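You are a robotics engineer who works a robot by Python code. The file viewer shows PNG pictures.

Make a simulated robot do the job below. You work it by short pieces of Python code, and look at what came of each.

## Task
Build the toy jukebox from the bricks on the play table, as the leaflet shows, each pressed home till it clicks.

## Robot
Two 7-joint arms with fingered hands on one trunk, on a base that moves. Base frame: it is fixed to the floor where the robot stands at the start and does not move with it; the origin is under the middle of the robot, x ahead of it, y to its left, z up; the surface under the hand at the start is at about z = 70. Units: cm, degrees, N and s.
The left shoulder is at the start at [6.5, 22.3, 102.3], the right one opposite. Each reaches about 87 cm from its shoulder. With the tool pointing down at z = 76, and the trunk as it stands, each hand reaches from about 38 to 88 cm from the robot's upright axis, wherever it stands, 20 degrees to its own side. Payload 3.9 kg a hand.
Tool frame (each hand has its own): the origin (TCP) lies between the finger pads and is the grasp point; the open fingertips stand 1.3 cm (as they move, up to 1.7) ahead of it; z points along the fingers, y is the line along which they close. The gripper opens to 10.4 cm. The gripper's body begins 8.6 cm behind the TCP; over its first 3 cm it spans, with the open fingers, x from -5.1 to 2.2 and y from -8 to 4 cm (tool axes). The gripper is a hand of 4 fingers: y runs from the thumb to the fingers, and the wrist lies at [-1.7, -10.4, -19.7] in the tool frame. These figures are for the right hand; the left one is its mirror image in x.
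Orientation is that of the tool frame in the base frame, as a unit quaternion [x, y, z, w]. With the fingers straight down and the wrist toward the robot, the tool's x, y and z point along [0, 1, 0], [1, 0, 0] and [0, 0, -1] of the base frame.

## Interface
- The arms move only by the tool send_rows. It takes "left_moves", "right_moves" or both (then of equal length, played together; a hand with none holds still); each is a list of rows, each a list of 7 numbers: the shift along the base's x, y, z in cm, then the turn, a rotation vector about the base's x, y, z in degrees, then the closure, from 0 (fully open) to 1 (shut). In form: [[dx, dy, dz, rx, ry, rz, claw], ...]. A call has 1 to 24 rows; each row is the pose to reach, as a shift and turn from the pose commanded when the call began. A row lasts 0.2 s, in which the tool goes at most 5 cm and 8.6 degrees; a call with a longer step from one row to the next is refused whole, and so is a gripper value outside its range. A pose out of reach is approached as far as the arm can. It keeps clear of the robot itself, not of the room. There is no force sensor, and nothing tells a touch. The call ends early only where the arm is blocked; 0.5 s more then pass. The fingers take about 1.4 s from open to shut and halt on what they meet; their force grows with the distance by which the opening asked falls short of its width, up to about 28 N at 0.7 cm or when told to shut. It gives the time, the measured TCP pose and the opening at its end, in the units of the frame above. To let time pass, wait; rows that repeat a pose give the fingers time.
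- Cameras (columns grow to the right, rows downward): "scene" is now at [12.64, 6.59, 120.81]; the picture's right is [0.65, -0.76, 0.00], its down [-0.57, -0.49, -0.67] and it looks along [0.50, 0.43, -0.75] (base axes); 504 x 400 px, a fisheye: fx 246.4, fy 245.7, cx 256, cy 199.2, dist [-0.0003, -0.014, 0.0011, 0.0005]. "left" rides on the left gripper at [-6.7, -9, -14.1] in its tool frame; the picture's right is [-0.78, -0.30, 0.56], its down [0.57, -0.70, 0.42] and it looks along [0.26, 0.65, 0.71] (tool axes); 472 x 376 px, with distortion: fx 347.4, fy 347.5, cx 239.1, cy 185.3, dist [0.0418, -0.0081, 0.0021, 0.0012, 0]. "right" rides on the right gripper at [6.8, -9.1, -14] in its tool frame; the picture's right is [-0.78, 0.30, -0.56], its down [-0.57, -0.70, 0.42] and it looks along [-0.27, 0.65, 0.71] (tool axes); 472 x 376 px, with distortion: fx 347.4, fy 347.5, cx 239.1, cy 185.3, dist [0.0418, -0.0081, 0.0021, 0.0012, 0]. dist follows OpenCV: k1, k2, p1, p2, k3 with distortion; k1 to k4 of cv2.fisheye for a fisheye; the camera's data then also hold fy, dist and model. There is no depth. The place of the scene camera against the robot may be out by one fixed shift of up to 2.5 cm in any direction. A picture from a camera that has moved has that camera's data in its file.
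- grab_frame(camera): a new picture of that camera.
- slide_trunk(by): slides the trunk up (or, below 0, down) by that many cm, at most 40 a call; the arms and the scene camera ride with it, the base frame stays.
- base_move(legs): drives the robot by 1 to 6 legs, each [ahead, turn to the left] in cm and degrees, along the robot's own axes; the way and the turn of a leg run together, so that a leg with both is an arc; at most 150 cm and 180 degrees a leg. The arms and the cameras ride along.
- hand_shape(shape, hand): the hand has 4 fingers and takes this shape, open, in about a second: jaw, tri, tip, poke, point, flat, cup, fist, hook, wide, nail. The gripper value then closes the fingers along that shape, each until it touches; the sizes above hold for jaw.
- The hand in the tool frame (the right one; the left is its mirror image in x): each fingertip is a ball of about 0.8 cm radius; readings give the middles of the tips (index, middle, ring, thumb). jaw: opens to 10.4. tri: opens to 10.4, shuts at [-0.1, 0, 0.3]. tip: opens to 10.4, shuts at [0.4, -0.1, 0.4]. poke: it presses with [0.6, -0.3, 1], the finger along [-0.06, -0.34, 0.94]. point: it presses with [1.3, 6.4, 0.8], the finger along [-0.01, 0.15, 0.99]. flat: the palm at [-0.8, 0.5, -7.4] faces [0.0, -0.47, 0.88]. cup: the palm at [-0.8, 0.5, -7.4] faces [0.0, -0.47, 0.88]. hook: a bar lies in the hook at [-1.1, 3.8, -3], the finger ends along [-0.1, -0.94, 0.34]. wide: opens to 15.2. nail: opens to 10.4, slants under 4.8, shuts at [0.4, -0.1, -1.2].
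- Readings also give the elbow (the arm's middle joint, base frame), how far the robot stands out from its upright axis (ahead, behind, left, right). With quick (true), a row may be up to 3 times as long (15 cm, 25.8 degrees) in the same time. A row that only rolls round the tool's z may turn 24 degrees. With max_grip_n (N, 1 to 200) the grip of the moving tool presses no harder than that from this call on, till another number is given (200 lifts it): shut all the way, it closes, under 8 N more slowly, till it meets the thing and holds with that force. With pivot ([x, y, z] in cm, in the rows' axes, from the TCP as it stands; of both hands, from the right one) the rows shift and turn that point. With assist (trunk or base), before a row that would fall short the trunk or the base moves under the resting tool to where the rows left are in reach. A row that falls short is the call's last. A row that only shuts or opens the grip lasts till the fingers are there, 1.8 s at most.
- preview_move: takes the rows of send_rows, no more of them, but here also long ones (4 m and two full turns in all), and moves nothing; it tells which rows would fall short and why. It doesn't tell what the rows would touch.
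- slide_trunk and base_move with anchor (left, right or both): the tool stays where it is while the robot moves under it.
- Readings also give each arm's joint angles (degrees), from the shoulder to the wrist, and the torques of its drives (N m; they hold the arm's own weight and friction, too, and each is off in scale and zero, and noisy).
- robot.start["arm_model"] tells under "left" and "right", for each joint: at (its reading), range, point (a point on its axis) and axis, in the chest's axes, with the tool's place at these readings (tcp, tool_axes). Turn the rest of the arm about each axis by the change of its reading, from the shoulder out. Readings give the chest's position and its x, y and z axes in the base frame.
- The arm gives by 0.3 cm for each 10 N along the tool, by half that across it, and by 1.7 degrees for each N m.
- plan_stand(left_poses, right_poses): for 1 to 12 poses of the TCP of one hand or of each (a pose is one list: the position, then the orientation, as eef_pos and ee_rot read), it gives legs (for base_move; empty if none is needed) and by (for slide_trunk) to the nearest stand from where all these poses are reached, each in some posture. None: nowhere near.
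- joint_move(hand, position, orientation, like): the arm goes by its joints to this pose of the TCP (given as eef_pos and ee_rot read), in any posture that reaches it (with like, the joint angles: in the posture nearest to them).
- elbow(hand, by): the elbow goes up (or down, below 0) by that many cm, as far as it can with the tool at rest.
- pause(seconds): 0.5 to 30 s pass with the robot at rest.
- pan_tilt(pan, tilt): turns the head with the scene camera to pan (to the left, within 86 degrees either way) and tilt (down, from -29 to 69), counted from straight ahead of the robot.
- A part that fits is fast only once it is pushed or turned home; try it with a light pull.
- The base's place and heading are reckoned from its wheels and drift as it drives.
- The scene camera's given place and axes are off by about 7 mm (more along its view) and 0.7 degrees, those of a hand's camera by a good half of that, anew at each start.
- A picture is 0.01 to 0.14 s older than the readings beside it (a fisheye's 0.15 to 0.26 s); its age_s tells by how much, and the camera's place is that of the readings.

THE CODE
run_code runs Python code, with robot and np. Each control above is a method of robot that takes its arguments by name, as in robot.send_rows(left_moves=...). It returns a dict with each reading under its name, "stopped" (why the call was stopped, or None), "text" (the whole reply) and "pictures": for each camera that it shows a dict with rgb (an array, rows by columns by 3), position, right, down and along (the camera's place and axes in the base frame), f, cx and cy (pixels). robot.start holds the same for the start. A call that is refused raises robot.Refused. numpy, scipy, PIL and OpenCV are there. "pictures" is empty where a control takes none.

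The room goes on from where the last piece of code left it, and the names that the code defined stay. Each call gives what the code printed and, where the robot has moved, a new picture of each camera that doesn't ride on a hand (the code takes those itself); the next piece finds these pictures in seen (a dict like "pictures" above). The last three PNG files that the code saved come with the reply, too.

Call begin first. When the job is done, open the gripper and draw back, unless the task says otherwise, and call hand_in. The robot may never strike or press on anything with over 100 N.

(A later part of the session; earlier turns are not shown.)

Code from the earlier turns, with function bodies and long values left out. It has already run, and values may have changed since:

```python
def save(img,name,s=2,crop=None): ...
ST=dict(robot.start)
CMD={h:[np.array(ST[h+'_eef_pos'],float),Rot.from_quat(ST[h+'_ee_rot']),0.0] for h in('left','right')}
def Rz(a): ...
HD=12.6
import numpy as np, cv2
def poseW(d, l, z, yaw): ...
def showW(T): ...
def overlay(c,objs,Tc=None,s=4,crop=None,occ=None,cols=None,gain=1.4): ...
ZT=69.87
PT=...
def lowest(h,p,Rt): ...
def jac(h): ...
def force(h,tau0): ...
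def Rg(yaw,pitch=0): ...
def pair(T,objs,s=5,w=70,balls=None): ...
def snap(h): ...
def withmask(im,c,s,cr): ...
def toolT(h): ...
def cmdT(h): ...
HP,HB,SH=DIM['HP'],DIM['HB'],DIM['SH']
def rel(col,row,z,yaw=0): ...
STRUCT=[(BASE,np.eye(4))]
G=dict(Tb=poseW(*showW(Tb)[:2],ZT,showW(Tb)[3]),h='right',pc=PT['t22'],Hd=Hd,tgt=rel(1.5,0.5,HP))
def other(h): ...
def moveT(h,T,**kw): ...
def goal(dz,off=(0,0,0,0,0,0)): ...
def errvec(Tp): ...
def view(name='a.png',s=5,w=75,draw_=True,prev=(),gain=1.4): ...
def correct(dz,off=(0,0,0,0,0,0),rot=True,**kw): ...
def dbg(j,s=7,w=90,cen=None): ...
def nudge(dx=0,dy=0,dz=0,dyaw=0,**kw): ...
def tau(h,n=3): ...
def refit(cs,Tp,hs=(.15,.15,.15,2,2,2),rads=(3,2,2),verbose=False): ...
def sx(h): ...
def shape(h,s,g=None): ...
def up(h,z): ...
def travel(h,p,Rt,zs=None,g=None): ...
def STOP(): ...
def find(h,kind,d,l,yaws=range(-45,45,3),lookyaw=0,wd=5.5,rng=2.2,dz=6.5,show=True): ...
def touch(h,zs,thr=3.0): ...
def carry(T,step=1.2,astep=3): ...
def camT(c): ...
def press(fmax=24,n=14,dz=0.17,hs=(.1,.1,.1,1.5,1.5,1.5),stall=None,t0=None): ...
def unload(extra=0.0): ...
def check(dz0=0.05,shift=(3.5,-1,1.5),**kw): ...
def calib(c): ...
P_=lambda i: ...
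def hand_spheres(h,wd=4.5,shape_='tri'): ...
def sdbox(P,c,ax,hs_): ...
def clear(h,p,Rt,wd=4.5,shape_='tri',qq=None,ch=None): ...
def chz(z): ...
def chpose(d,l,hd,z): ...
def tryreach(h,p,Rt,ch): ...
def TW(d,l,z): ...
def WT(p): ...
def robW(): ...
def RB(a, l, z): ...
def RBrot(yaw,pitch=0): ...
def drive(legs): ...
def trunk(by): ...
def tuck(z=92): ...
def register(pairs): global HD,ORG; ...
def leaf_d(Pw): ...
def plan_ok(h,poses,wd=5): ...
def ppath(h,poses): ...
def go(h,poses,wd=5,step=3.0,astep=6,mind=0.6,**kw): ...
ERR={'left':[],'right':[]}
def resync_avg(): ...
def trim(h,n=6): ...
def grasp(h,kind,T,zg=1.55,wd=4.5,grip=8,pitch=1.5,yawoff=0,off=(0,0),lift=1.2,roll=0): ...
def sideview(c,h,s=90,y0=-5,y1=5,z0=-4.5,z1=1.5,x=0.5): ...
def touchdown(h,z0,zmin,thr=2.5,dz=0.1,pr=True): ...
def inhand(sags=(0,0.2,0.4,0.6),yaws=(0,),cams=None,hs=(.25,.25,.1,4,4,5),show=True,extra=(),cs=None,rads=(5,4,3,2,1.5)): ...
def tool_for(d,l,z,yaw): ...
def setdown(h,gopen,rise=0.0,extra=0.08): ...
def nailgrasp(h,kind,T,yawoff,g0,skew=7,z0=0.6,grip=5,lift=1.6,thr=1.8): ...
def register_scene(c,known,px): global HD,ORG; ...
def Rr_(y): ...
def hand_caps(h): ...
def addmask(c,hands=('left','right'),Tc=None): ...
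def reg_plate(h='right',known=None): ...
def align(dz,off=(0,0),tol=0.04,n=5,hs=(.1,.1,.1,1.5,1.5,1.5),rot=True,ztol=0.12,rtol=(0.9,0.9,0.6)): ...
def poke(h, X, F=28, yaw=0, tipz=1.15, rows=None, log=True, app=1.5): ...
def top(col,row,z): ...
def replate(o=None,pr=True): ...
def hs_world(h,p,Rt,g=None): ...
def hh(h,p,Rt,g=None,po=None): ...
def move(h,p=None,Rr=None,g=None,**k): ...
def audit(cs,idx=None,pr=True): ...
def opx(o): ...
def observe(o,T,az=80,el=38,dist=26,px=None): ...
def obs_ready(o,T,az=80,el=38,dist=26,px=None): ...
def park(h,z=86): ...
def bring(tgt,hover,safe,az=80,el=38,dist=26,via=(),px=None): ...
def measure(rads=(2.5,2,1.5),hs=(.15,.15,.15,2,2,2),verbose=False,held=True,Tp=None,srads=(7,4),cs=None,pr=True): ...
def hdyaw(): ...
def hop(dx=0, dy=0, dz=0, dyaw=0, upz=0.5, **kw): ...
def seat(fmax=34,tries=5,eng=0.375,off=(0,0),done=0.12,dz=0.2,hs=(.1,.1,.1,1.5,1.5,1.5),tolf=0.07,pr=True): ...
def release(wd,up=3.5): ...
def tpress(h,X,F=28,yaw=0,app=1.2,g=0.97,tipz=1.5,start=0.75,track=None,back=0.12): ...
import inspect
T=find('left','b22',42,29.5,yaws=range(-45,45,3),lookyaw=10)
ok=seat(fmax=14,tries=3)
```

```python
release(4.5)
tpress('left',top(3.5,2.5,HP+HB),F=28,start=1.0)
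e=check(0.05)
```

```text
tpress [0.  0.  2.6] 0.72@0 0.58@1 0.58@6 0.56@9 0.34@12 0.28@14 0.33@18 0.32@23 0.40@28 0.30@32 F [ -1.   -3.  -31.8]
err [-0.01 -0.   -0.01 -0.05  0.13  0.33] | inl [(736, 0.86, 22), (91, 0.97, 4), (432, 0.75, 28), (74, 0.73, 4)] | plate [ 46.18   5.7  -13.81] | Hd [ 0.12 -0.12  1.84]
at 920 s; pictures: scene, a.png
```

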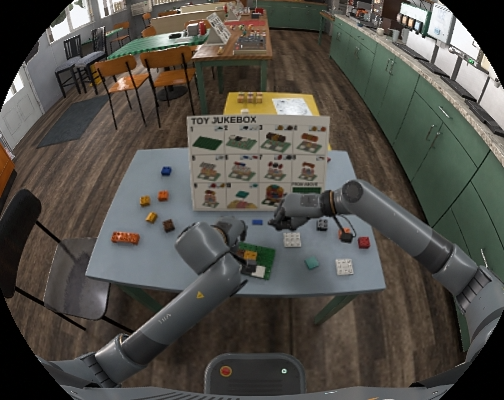

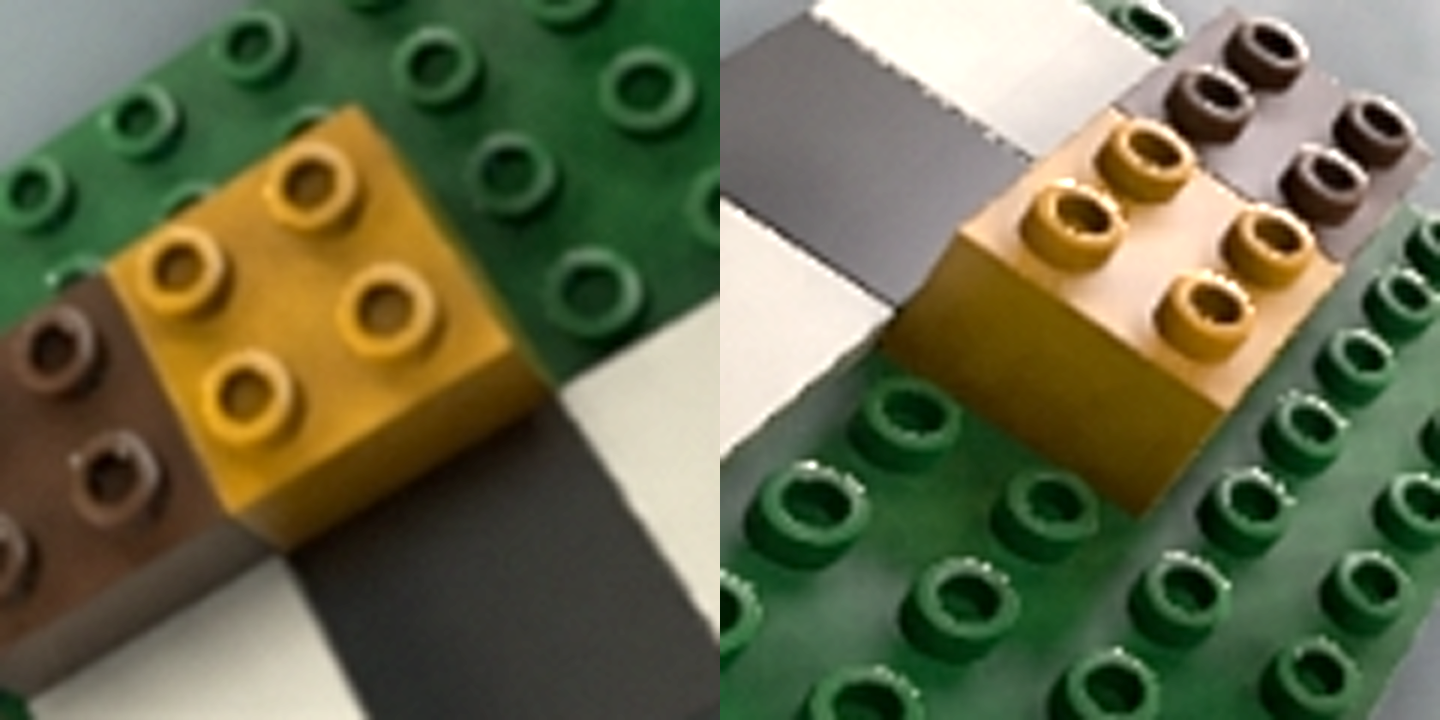

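```python
STRUCT.append((PT['b22'],rel(3.5,2.5,HP)))
up('left',ZT+10)
T=find('left','b22',57,31.3,yaws=range(-45,45,3),lookyaw=0)
print(ST['left_joint angles'])
c=snap('left');save(overlay(c,[(PT['b22'],T)],s=2),'g.png',1)
```

```text
view 0 grp 0: 105 edge pts inl 0.94 med 0.37 | 4 studs med 0.25
  located [56.73 31.49 69.87 26.44] score 2.88
[-0.7, 34.2, -13.0, 110.1, 19.5, -64.6, 23.8]
at 923 s; pictures: scene, f.png, g.png
```

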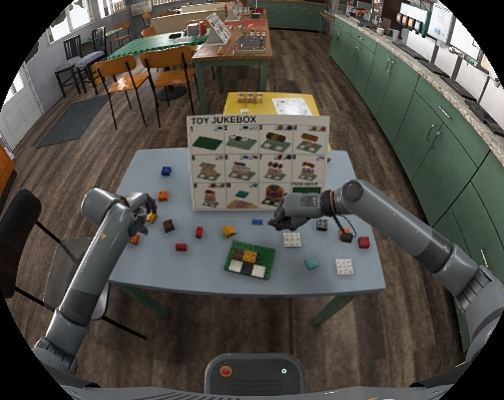

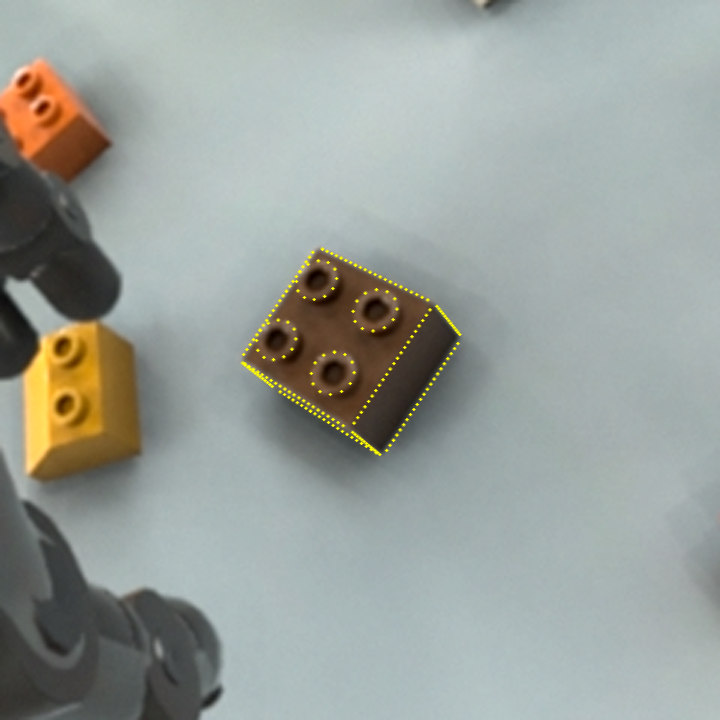

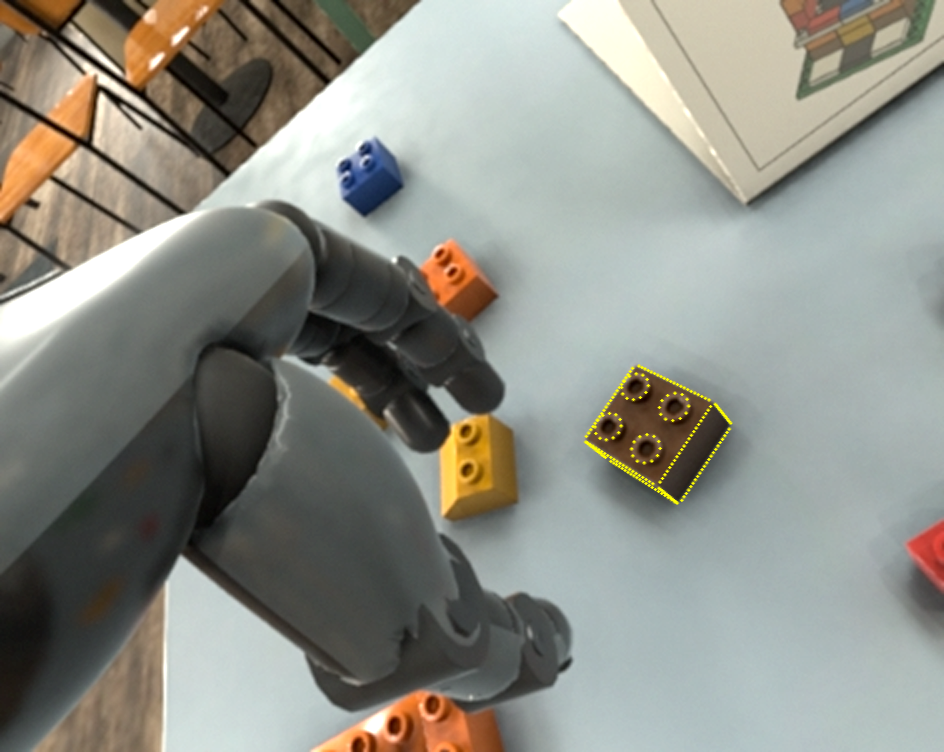

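```python
grasp('left','b22',T,zg=1.9,wd=4.5,grip=10,pitch=0)
inhand()
assert 2.3<ST['left_opening']<2.8 and abs(G['Hd'][2,3]-1.97)<0.3
def aside(o,d=(-2,8,3)):
    move(o,CMD[o][0]+Rz(HD).apply([d[0],-sx(o)*d[1],d[2]]),quiet=True)
aside('right')
bring(rel(5.5,2.5,HP),hover=2.9,safe=7.0)
view()
```

```text
trim [0.02 0.06 0.01] down: z 1.81 F [ 0.5  0.  -0.3]
closed 2.72 [[-0.95, 2.03, 0.37], [1.06, 2.05, 0.45], [3.03, -0.66, -6.21], [-0.02, -2.26, 0.22]]
lifted 2.72 [[-0.95, 2.03, 0.37], [1.06, 2.05, 0.45], [3.03, -0.51, -6.26], [-0.02, -2.26, 0.22]]
  start 0 0 score 118 [0.07 0.04 2.  ] [26.26 -0.57  1.51]
  start 0.2 0 score 112 [0.1  0.12 2.1 ] [26.14 -0.37  1.28]
  start 0.4 0 score 102 [0.14 0.21 2.23] [26.03  0.11  1.07]
preview: every row is in reach
left at [45.35  2.6  78.97] q [  5.  12. -50. 114. -11. -78.  40.] elbow [12. 30. 89.] min clear 7.9 arm clear 15.3
opening 2.6
err [ 0.16 -0.15  3.01  0.88  0.32  1.2 ] | inl [(406, 0.85, 6), (102, 0.87, 3), (384, 0.94, 18), (71, 0.87, 4)] | plate [ 46.23   5.65 -13.88] | Hd [ 0.02 -0.08  1.88]
err [ 0.16 -0.15  3.01  0.85  0.35  1.25] | inl [(406, 0.85, 6), (102, 0.87, 3), (384, 0.94, 18), (71, 0.86, 4)] | plate [ 46.21   5.65 -13.86] | Hd [ 0.01 -0.08  1.88]
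at 941 s; pictures: scene, h.png, a.png
```

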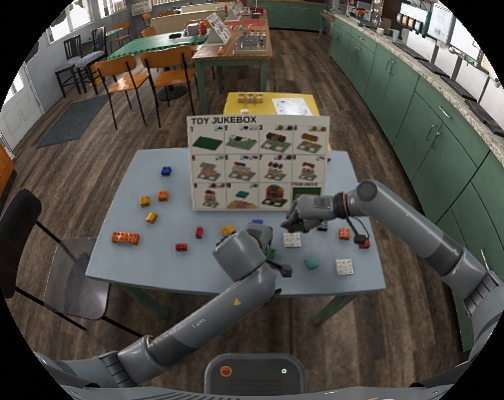

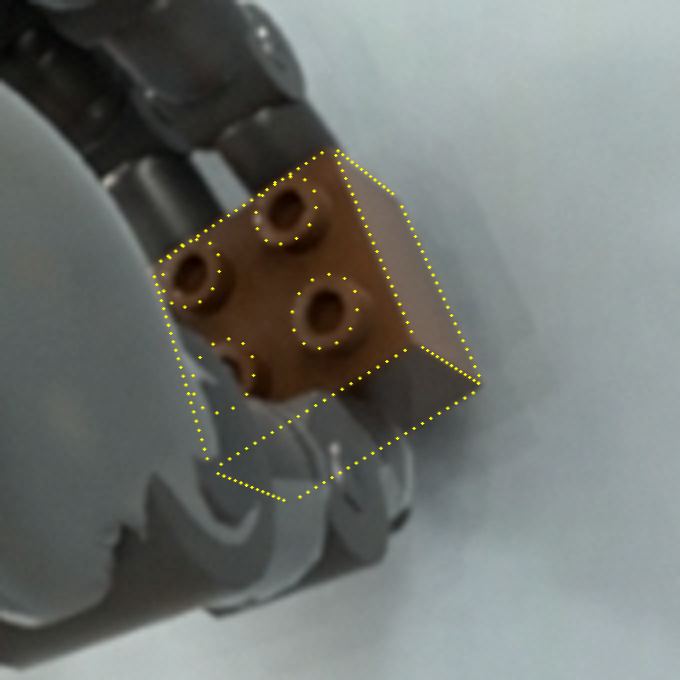

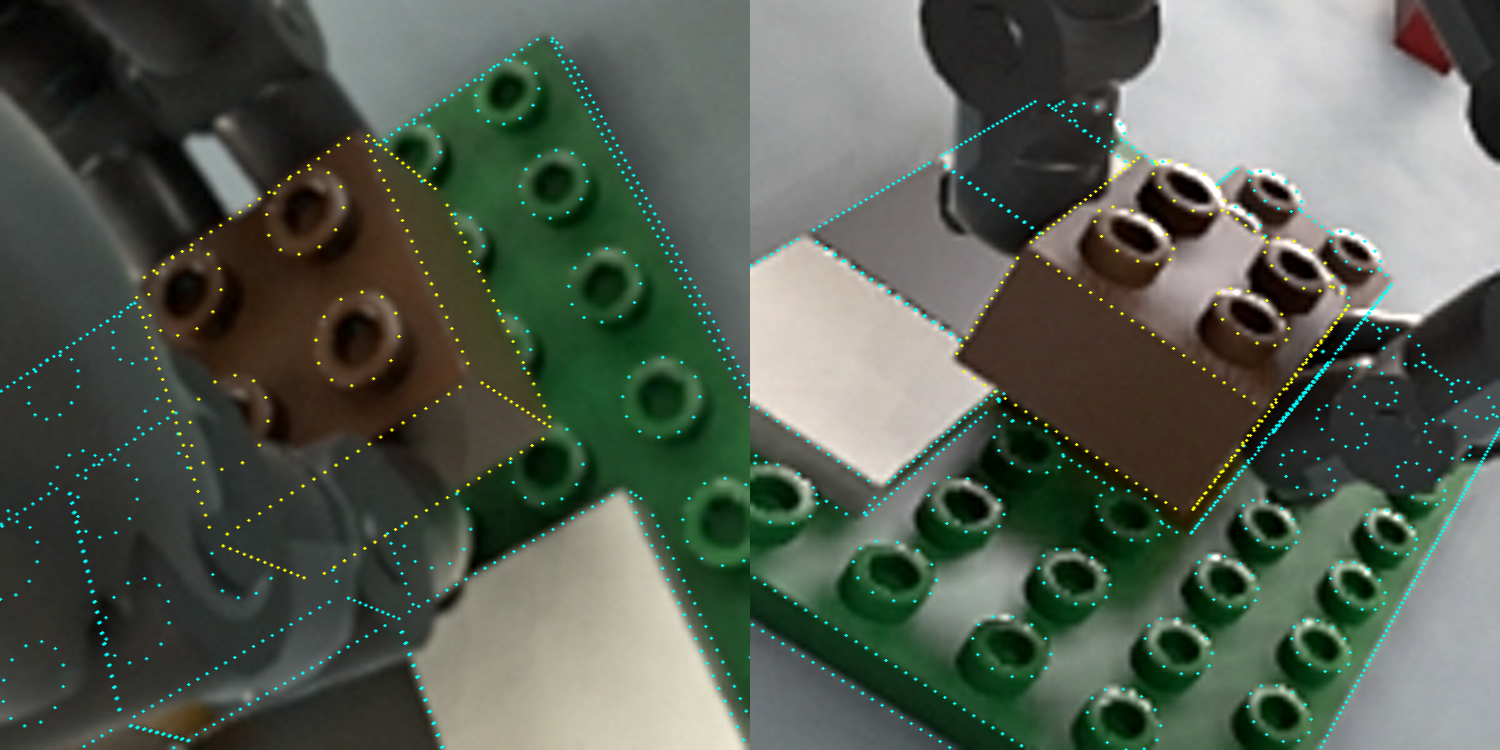

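```python
align(2.2,off=(0.12,0.05),tol=0.06)
align(0.85,off=(0.07,0.05),tol=0.05)
align(0.6,off=(0.02,0.02),tol=0.03)
ok=seat(fmax=14,tries=3)
e=errvec(G['Tp']);print(ok,e)
if e[2]<0.34 and np.abs(e[:2]).max()<0.1:
    release(4.5)
    tpress('left',top(5.5,2.5,HP+HB),F=28,start=1.0)
    e=check(0.05)
else: view()
```

```text
err [ 0.1   0.    2.3   0.1  -0.9  -1.46] | inl [(391, 0.86, 6), (101, 0.85, 3), (377, 0.96, 17), (72, 0.83, 4)] | plate [ 46.28   5.63 -13.86] | Hd [ 0.03 -0.09  1.88]
err [ 0.05  0.04  2.25 -0.2  -0.32 -0.77] | inl [(393, 0.86, 6), (100, 0.86, 3), (374, 0.95, 17), (73, 0.84, 4)] | plate [ 46.25   5.63 -13.84] | Hd [ 0.04 -0.09  1.88]
err [ 0.1   0.    2.13  0.65 -0.23  0.88] | inl [(381, 0.87, 6), (96, 0.88, 3), (379, 0.96, 17), (74, 0.76, 4)] | plate [ 46.23   5.65 -13.84] | Hd [ 0.02 -0.09  1.9 ]
err [ 0.11  0.05  2.24  0.76 -0.28  0.36] | inl [(382, 0.86, 6), (101, 0.88, 3), (376, 0.95, 17), (74, 0.76, 4)] | plate [ 46.23   5.64 -13.85] | Hd [ 0.02 -0.09  1.9 ]
err [ 0.19  0.1   0.81  0.6  -0.56  1.97] | inl [(405, 0.84, 6), (98, 0.83, 3), (358, 0.93, 15), (73, 0.73, 4)] | plate [ 46.25   5.7  -13.81] | Hd [-0.05 -0.08  1.91]
err [ 0.12  0.07  0.93  0.49 -0.7   0.01] | inl [(386, 0.85, 6), (105, 0.87, 3), (360, 0.93, 16), (76, 0.79, 4)] | plate [ 46.22   5.67 -13.8 ] | Hd [-0.04 -0.1   1.89]
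err [ 0.05 -0.01  0.59  0.11 -0.58  0.07] | inl [(406, 0.85, 6), (102, 0.8, 3), (346, 0.92, 13), (72, 0.6, 4)] | plate [ 46.19   5.66 -13.76] | Hd [-0.04 -0.11  1.9 ]
err [ 0.03 -0.01  0.58  0.65 -0.96 -0.95] | inl [(403, 0.82, 6), (87, 0.75, 3), (348, 0.93, 13), (73, 0.74, 4)] | plate [ 46.19   5.66 -13.81] | Hd [-0.01 -0.11  1.91]
err [ 0.08  0.01  0.53  0.62 -0.31 -0.75] | inl [(408, 0.86, 6), (78, 0.85, 3), (346, 0.92, 14), (75, 0.53, 4)] | plate [ 46.21   5.66 -13.83] | Hd [-0.   -0.11  1.91]
err [ 0.07  0.01  0.62  0.49 -0.3  -0.17] | inl [(397, 0.87, 6), (91, 0.76, 3), (347, 0.92, 13), (77, 0.56, 4)] | plate [ 46.22   5.64 -13.82] | Hd [-0.   -0.12  1.91]
err [-0.01  0.01  0.61  0.38 -0.26  0.19] | inl [(406, 0.86, 6), (93, 0.74, 3), (350, 0.93, 13), (73, 0.84, 4)] | plate [ 46.23   5.66 -13.83] | Hd [-0.02 -0.11  1.91]
try 0 touch [-0.02 -0.    0.3   0.2   0.14  0.26] F [ 0.5 -1.1 -5.1] ENGAGED
    0.29@7 0.29@11 0.28@13 0.28@16 | last F [  2.6  -1.6 -16.3] err [-0.02  0.02  0.28  0.26 -0.   -0.16] Hd [ 0.   -0.14  1.79] op 2.74
False [-0.02  0.02  0.28  0.26 -0.   -0.16]
tpress [3.2 0.  2.6] 0.74@-1 0.53@2 0.50@5 0.50@9 0.24@10 0.24@15 0.22@19 0.27@22 0.17@25 0.13@30 F [  4.   -2.5 -30.1]
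err [-0.04 -0.01  0.    0.11  0.66  0.07] | inl [(561, 0.84, 18), (77, 0.77, 4), (513, 0.92, 29), (84, 0.62, 4)] | plate [ 45.95   5.56 -13.66] | Hd [ 0.   -0.14  1.79]
at 972 s; pictures: scene, a.png
```

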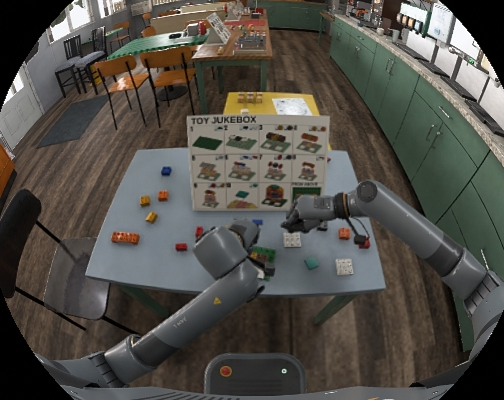

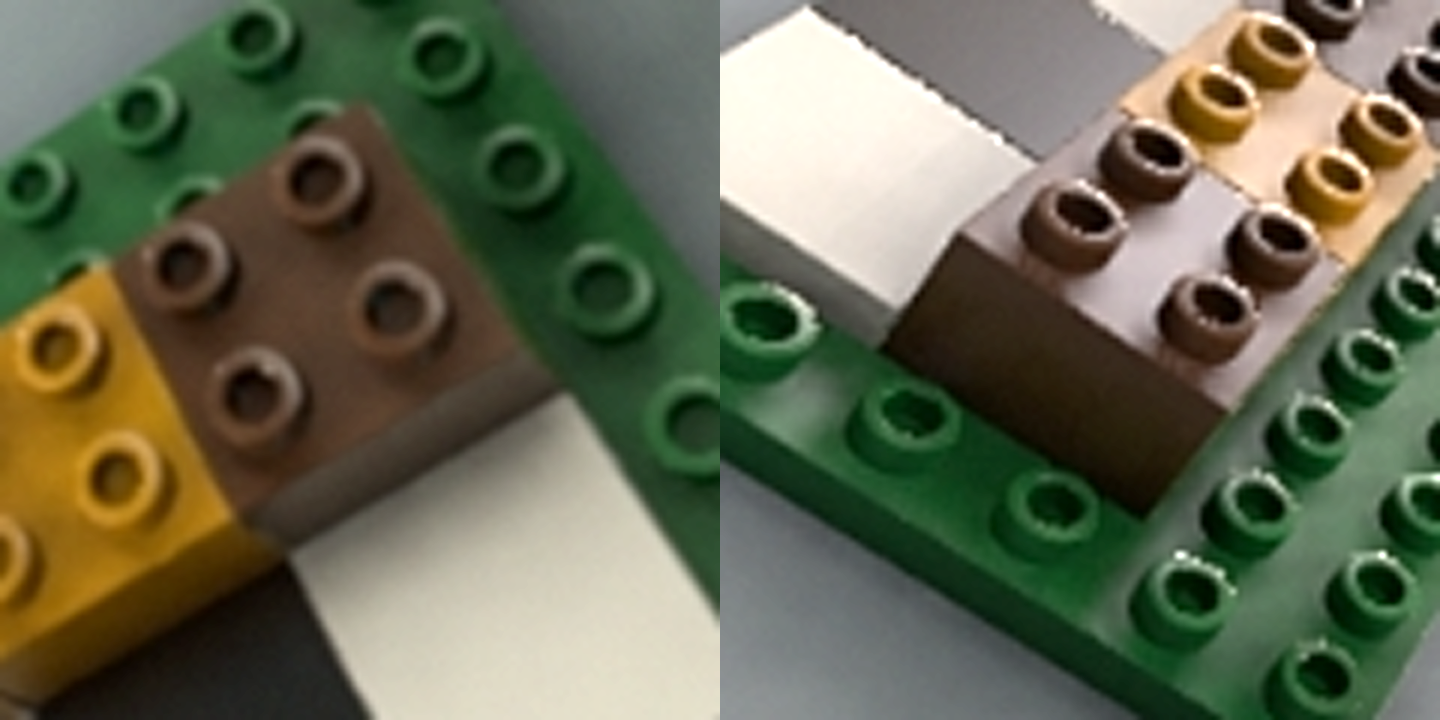

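```python
STRUCT.append((PT['b22'],rel(5.5,2.5,HP)))
up('left',ZT+11)
go('left',[(TW(50,32,ZT+11),Rg(0))],wd=6)
T=find('left','b22',68.92,35.97,yaws=range(-15,30,3),lookyaw=0)
print(ST['left_joint angles'])
c=snap('left');save(overlay(c,[(PT['b22'],T)],s=2),'g.png',1)
```

```text
preview: every row is in reach
left at [49.97 32.03 80.86] q [ -6.  33. -13. 123.  15. -72.  27.] elbow [ 7. 42. 92.] min clear 12.5 arm clear 13.3
  view 0 grp 0: 101 edge pts inl 1.00 med 0.15 | 4 studs med 0.26
  located [69.06 36.14 69.87  6.71] score 3.41
[21.4, 33.2, -13.2, 80.6, 28.7, -58.8, 13.8]
at 979 s; pictures: scene, f.png, g.png
```

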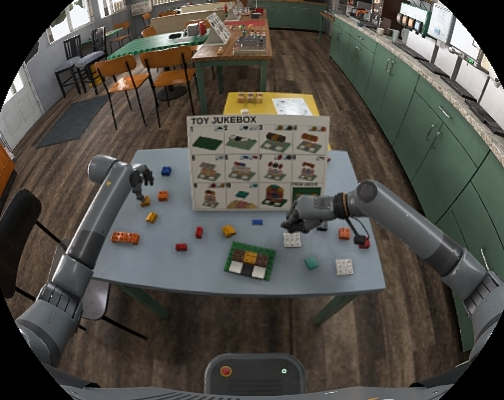

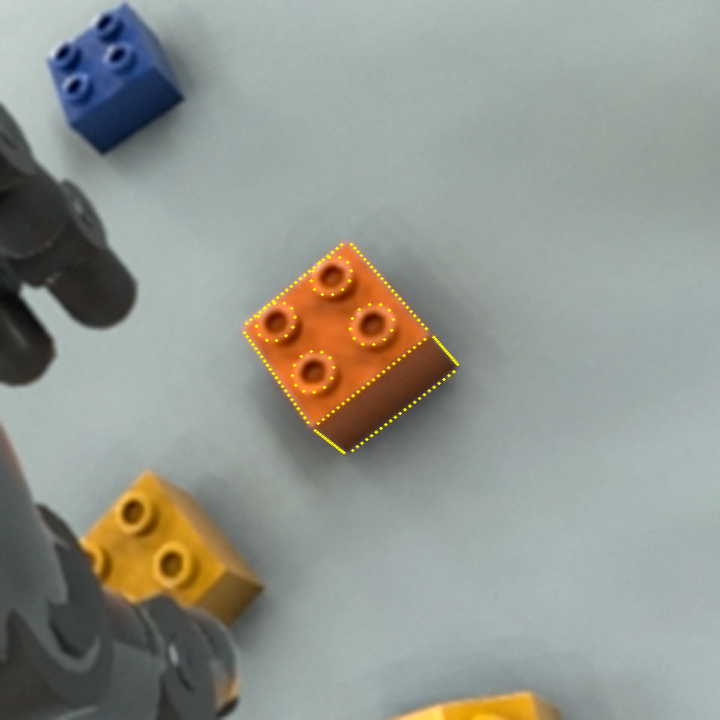

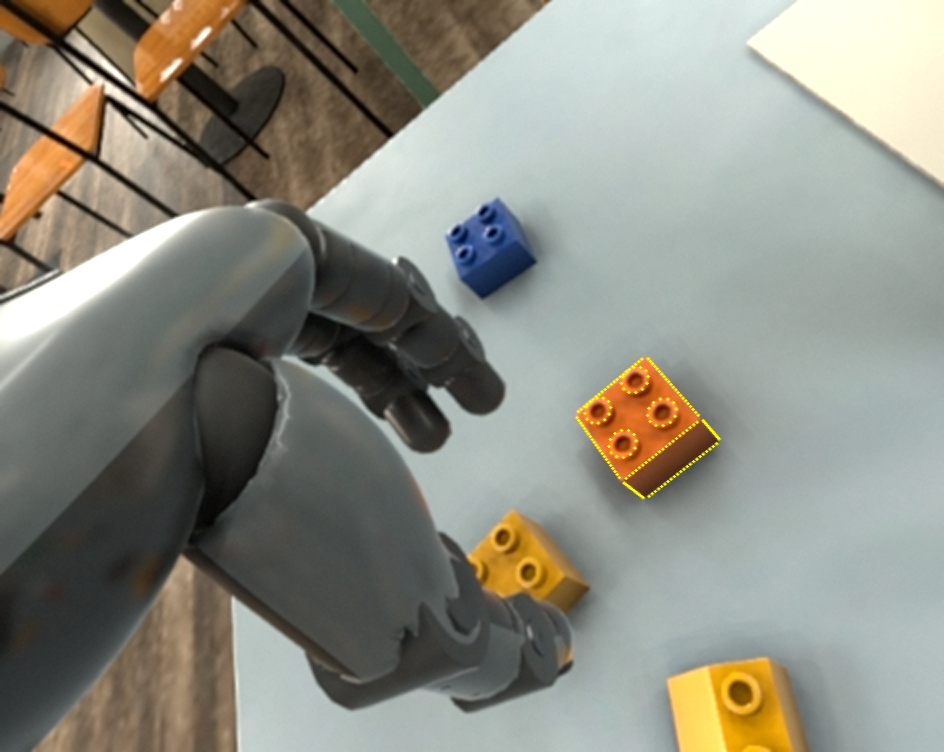

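```python
grasp('left','b22',T,zg=1.85,wd=4.5,grip=10,pitch=0)
inhand()
assert 2.3<ST['left_opening']<2.8 and abs(G['Hd'][2,3]-1.97)<0.3
aside('right',(-2,4,3))
bring(rel(1.5,2.5,HP+HB),hover=1.6,safe=7.0,via=[poseW(52,30,ZT+7,0)])
view()
```

```text
trim [ 0.04 -0.13 -0.03] down: z 1.97 F [ 1.1 -0.2 -0.6]
closed 2.68 [[-0.89, 1.99, 0.42], [1.08, 2.08, 0.32], [2.95, -0.72, -5.92], [0.02, -2.3, 0.29]]
lifted 2.68 [[-0.89, 1.99, 0.42], [1.08, 2.08, 0.32], [2.98, -0.4, -6.49], [0.02, -2.3, 0.29]]
  start 0 0 score 124 [ 0.06 -0.01  1.99] [ 6.05 -0.3   0.53]
  start 0.2 0 score 114 [0.09 0.05 2.08] [ 5.91 -0.07  0.47]
  start 0.4 0 score 108 [0.12 0.1  2.19] [ 5.81 -0.15  0.33]
preview: every row is in reach
left at [46.8   8.69 78.84] q [  2.  17. -42. 118.  -6. -76.  35.] elbow [10. 33. 89.] min clear 7.9 arm clear 14.1
opening 2.68
err [ 0.05 -0.04  1.73  0.18  0.04  0.49] | inl [(759, 0.82, 19), (103, 0.91, 3), (287, 0.57, 25), (76, 0.87, 4)] | plate [ 45.89   5.54 -13.69] | Hd [ 0.04 -0.06  1.94]
err [ 0.05 -0.04  1.73  0.15  0.06  0.49] | inl [(759, 0.82, 19), (103, 0.91, 3), (287, 0.57, 25), (76, 0.88, 4)] | plate [ 45.87   5.54 -13.68] | Hd [ 0.04 -0.06  1.94]
at 997 s; pictures: scene, h.png, a.png
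```

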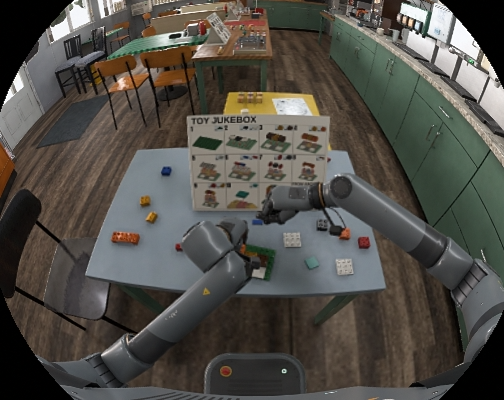

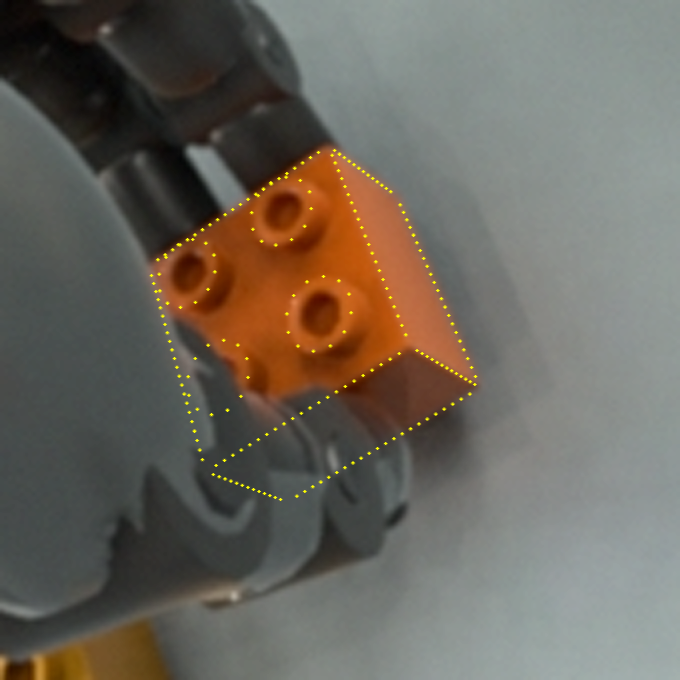

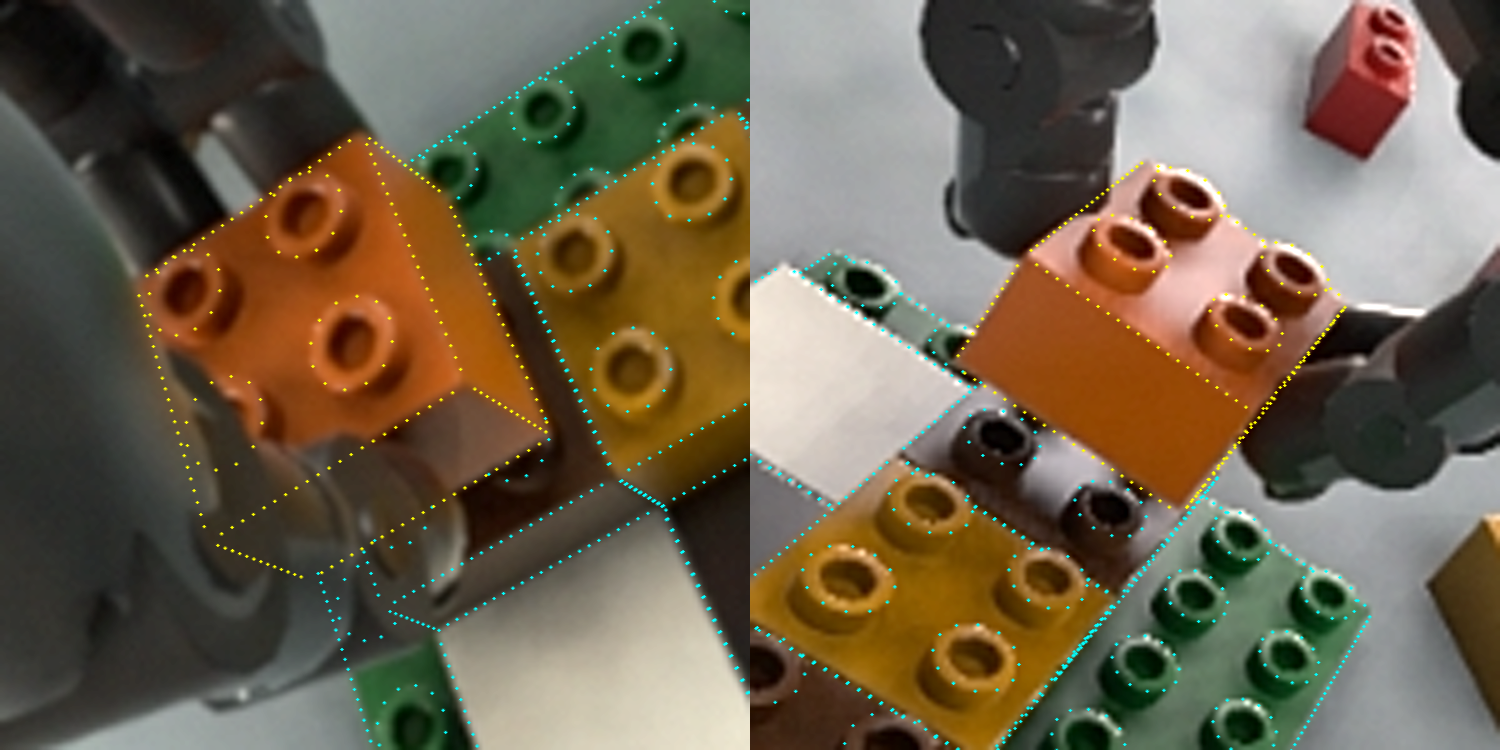

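```python
align(0.85,tol=0.05)
align(0.6,tol=0.03)
ok=seat(fmax=20,tries=3)
e=errvec(G['Tp']);print(ok,e);view()
```

```text
err [0.01 0.04 0.88 0.13 0.01 0.5 ] | inl [(757, 0.84, 19), (103, 0.92, 3), (274, 0.54, 22), (75, 0.92, 4)] | plate [ 45.9    5.52 -13.68] | Hd [ 0.04 -0.05  1.95]
err [0.02 0.05 0.66 0.11 0.07 0.45] | inl [(781, 0.83, 18), (107, 0.89, 3), (269, 0.57, 22), (74, 0.97, 4)] | plate [ 45.93   5.54 -13.67] | Hd [ 0.05 -0.06  1.94]
err [0.01 0.04 0.67 0.05 0.07 0.52] | inl [(773, 0.83, 18), (104, 0.92, 3), (269, 0.59, 22), (74, 0.92, 4)] | plate [ 45.93   5.55 -13.67] | Hd [ 0.04 -0.06  1.94]
err [ 0.04 -0.04  0.66  0.14  0.09  0.43] | inl [(787, 0.8, 18), (106, 0.9, 3), (268, 0.57, 22), (78, 0.91, 4)] | plate [ 45.86   5.55 -13.64] | Hd [ 0.05 -0.06  1.94]
err [-0.06 -0.05  0.65  0.12  0.11  0.47] | inl [(770, 0.83, 18), (104, 0.9, 3), (271, 0.58, 22), (77, 0.96, 4)] | plate [ 45.94   5.54 -13.69] | Hd [ 0.04 -0.06  1.94]
err [ 0.04 -0.03  0.62  0.    0.2   0.43] | inl [(796, 0.81, 18), (105, 0.9, 3), (267, 0.6, 22), (75, 0.92, 4)] | plate [ 45.95   5.52 -13.68] | Hd [ 0.05 -0.06  1.94]
try 0 touch [-0.06 -0.01  0.33  0.02  0.82  0.37] F [ 0.6 -0.5 -4.6] ENGAGED
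    0.32@6 0.31@10 0.28@13 0.02@11 -0.01@14 -0.01@15 -0.02@15 -0.02@14 -0.02@15 -0.38@12 -0.52@12 -0.93@10 -0.94@13 -0.97@16 -0.94@20 | last F [  3.8  -1.7 -20.1] err [-0.03 -0.09 -0.94 -0.19  1.87  2.36] Hd [ 0.04 -0.15  1.05] op 2.62
True [-0.03 -0.09 -0.94 -0.19  1.87  2.36]
at 1011 s; pictures: scene, a.png
```

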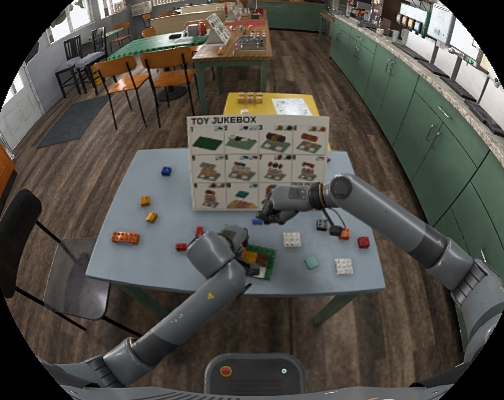

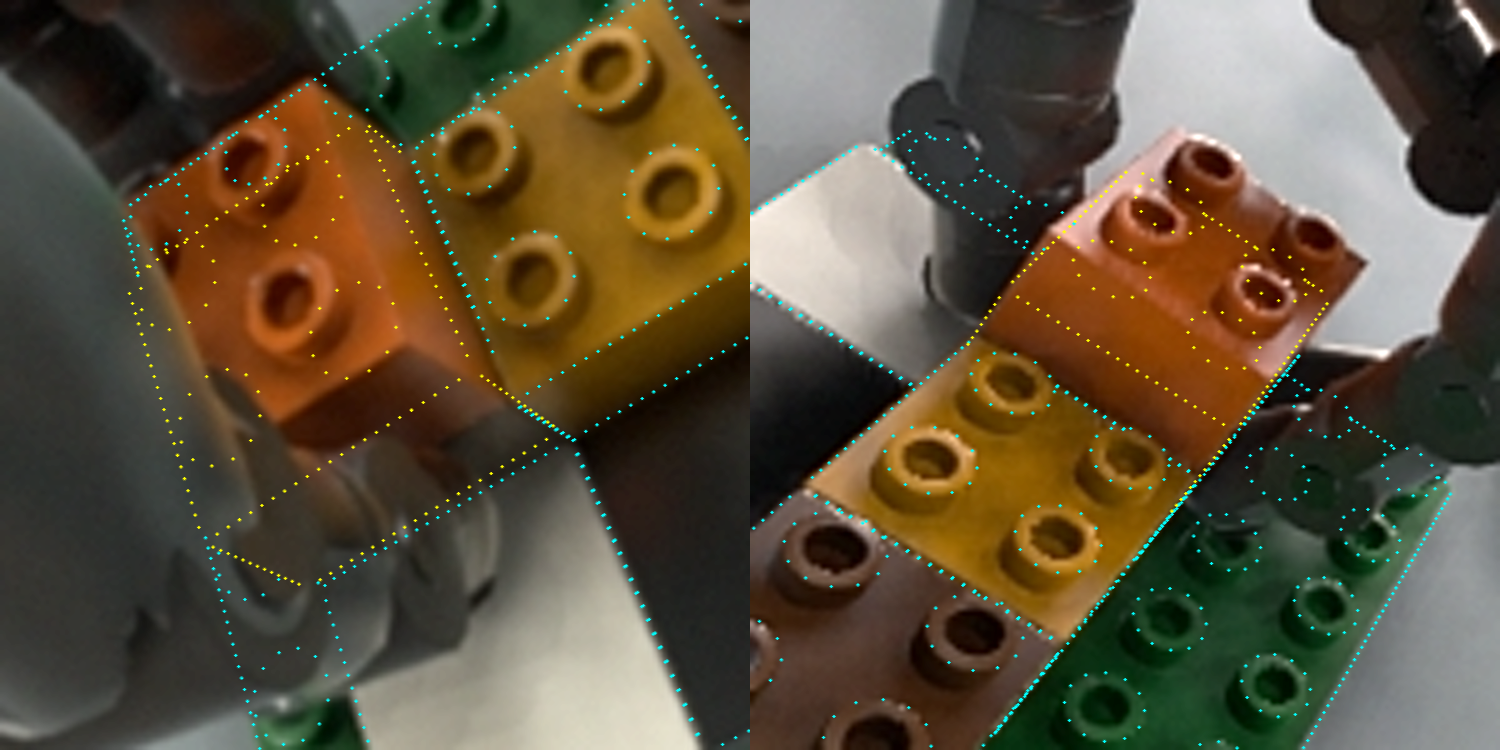

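```python
release(4.5,up=4.8)
tpress('left',top(1.5,2.5,HP+2*HB),F=26,start=1.0)
e=check(0.05)
src=inspect.getsource(seat).replace("if F[2]<-fmax: break\n","nh+=e[2]<0.07\n                if F[2]<-fmax or nh>=2 or G['Hd'][2,3]<hz0-0.45: break\n").replace("L_=[]","L_=[];nh=0;hz0=G['Hd'][2,3]")
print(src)
```

```text
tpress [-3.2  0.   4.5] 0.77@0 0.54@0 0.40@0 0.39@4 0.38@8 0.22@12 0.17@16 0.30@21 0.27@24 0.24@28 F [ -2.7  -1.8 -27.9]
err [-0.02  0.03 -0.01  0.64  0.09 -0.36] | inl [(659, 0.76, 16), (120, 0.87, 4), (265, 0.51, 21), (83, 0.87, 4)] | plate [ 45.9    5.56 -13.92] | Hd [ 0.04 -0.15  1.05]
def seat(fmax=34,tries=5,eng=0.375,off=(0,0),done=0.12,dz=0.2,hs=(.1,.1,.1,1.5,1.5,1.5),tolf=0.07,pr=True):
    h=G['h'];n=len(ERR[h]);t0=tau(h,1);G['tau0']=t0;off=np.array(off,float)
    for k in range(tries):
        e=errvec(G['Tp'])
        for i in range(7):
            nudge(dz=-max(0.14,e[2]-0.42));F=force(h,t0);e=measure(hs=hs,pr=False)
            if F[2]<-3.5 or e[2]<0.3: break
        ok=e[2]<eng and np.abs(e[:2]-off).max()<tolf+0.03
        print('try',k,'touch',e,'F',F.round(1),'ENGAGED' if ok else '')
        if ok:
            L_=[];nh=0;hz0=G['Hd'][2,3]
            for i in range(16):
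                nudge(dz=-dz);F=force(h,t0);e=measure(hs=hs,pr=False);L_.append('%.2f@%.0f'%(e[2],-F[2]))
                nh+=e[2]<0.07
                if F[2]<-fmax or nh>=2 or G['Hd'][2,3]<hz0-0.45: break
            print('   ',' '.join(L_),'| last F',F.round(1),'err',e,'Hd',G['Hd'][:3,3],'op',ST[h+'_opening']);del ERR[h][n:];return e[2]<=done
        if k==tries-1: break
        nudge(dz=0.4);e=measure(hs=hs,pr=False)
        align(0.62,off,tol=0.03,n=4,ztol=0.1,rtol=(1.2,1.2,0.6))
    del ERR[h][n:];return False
at 1029 s; pictures: scene, a.png
```

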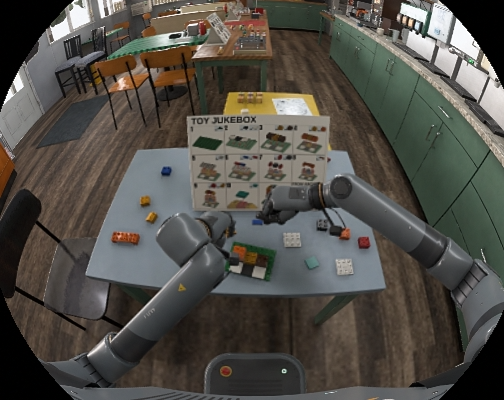

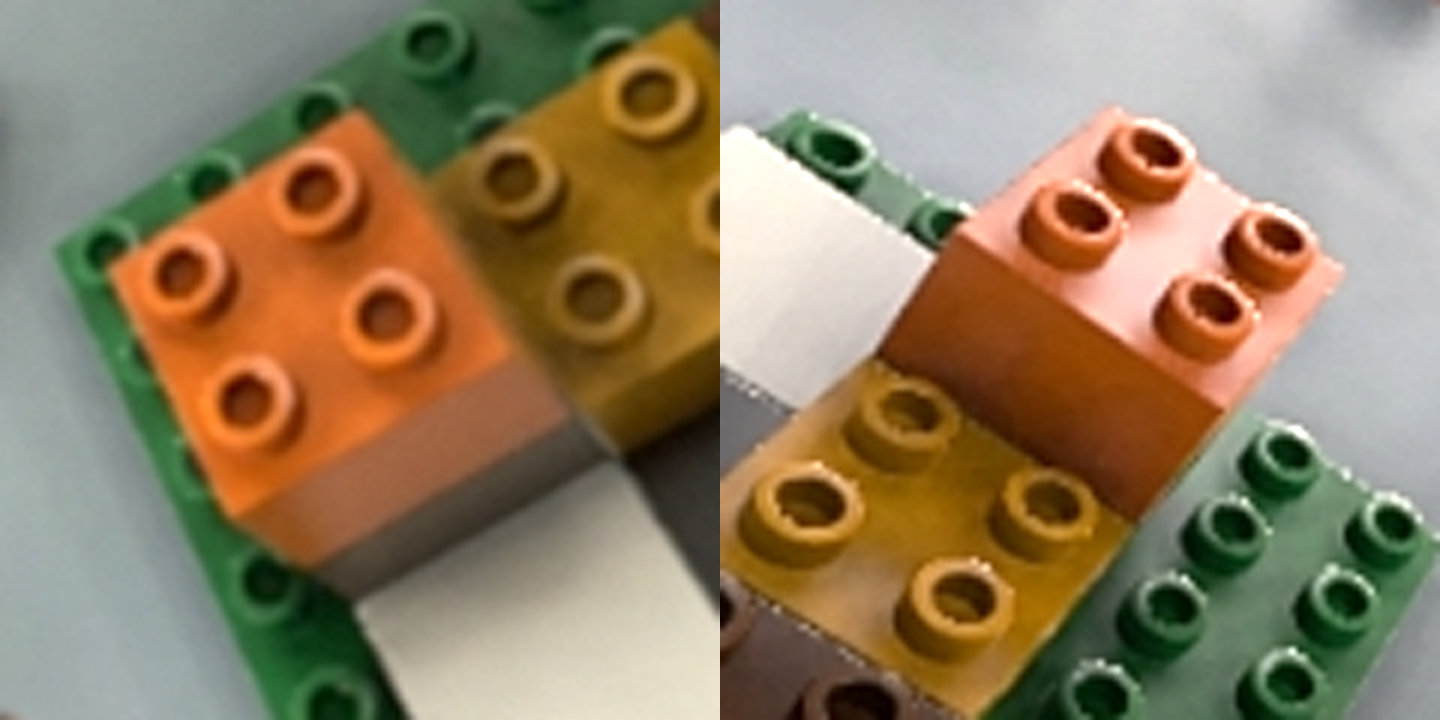

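```python
def seat(fmax=24,tries=4,eng=0.375,off=(0,0),done=0.12,dz=0.2,hs=(.1,.1,.1,1.5,1.5,1.5),tolf=0.07,pr=True):
    h=G['h'];n=len(ERR[h]);t0=tau(h,1);G['tau0']=t0;off=np.array(off,float)
    for k in range(tries):
        e=errvec(G['Tp'])
        for i in range(7):
            nudge(dz=-max(0.14,e[2]-0.42));F=force(h,t0);e=measure(hs=hs,pr=False)
            if F[2]<-3.5 or e[2]<0.3: break
        ok=e[2]<eng and np.abs(e[:2]-off).max()<tolf+0.03
        print('try',k,'touch',e,'F',F.round(1),'ENGAGED' if ok else '')
        if ok:
            L_=[];nh=0;hz0=G['Hd'][2,3]
            for i in range(16):
                nudge(dz=-dz);F=force(h,t0);e=measure(hs=hs,pr=False);L_.append('%.2f@%.0f'%(e[2],-F[2]))
                nh+=e[2]<0.07
                if F[2]<-fmax or nh>=2 or G['Hd'][2,3]<hz0-0.45: break
            print('   ',' '.join(L_),'| last F',F.round(1),'err',e,'Hd',G['Hd'][:3,3],'op',ST[h+'_opening']);del ERR[h][n:];return e[2]<=done
        if k==tries-1: break
        nudge(dz=0.4);e=measure(hs=hs,pr=False)
        align(0.62,off,tol=0.03,n=4,ztol=0.1,rtol=(1.2,1.2,0.6))
    del ERR[h][n:];return False
STRUCT.append((PT['b22'],rel(1.5,2.5,HP+HB)))
up('left',ZT+11)
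go('left',[(TW(50,34,ZT+11),Rg(0))],wd=6)
T=find('left','b22',66.7,42.5,yaws=range(0,36,3),lookyaw=5)
print(ST['left_joint angles'])
```

```text
preview: every row is in reach
left at [50.01 34.14 80.94] q [ -7.  34. -10. 122.  18. -71.  24.] elbow [ 6. 42. 93.] min clear 12.7 arm clear 14.4
  view 0 grp 0: 136 edge pts inl 0.99 med 0.16 | 4 studs med 0.31
  located [66.65 42.61 69.87 15.24] score 3.31
[16.2, 36.6, -7.4, 82.7, 30.4, -59.2, 13.2]
at 1034 s; pictures: scene, f.png
```

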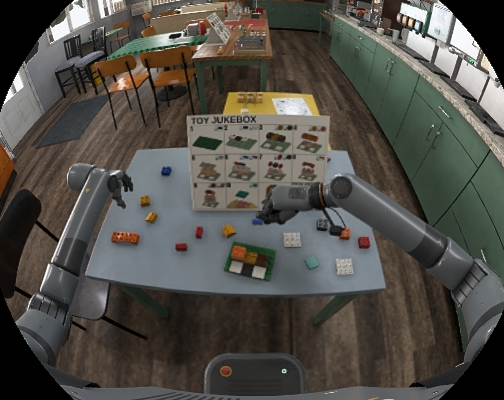

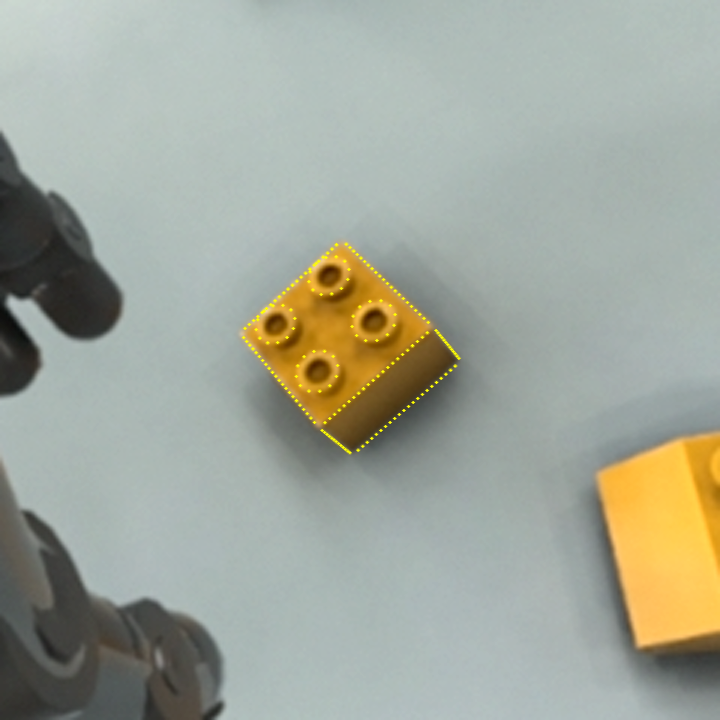

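```python
grasp('left','b22',T,zg=1.85,wd=4.5,grip=10,pitch=0)
inhand(show=False)
assert 2.3<ST['left_opening']<2.8 and abs(G['Hd'][2,3]-1.97)<0.3
aside('right',(-2,7,3))
bring(rel(3.5,2.5,HP+HB),hover=2.9,safe=8.0,via=[poseW(52,30,ZT+8,0)])
view()
```

```text
trim [-0.05  0.1   0.08] down: z 1.83 F [ 0.4  0.  -0.1]
closed 2.65 [[-0.95, 2.0, 0.39], [1.04, 1.87, 0.41], [2.96, -0.75, -5.84], [0.0, -2.44, 0.23]]
lifted 2.67 [[-0.95, 2.0, 0.39], [1.04, 1.87, 0.41], [2.97, -0.5, -6.39], [0.0, -2.44, 0.26]]
  start 0 0 score 125 [-0.01 -0.1   1.95] [17.9  -0.59  0.86]
  start 0.2 0 score 115 [ 0.02 -0.03  2.06] [17.78 -0.43  0.73]
  start 0.4 0 score 110 [0.06 0.04 2.19] [17.71 -0.62  0.63]
preview: every row is in reach
left at [45.98  5.56 79.78] q [  4.  15. -46. 118.  -6. -77.  34.] elbow [11. 32. 89.] min clear 10.4 arm clear 15.3
opening 2.65
err [ 0.15  0.02  3.02  1.53 -1.32  0.66] | inl [(612, 0.81, 13), (98, 0.85, 3), (454, 0.73, 25), (76, 0.84, 4)] | plate [ 45.87   5.5  -13.96] | Hd [-0.09 -0.17  1.87]
err [ 0.15  0.02  3.02  1.56 -1.38  0.65] | inl [(612, 0.8, 13), (98, 0.84, 3), (454, 0.73, 25), (76, 0.88, 4)] | plate [ 45.85   5.49 -13.95] | Hd [-0.09 -0.17  1.87]
at 1055 s; pictures: scene, a.png
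```

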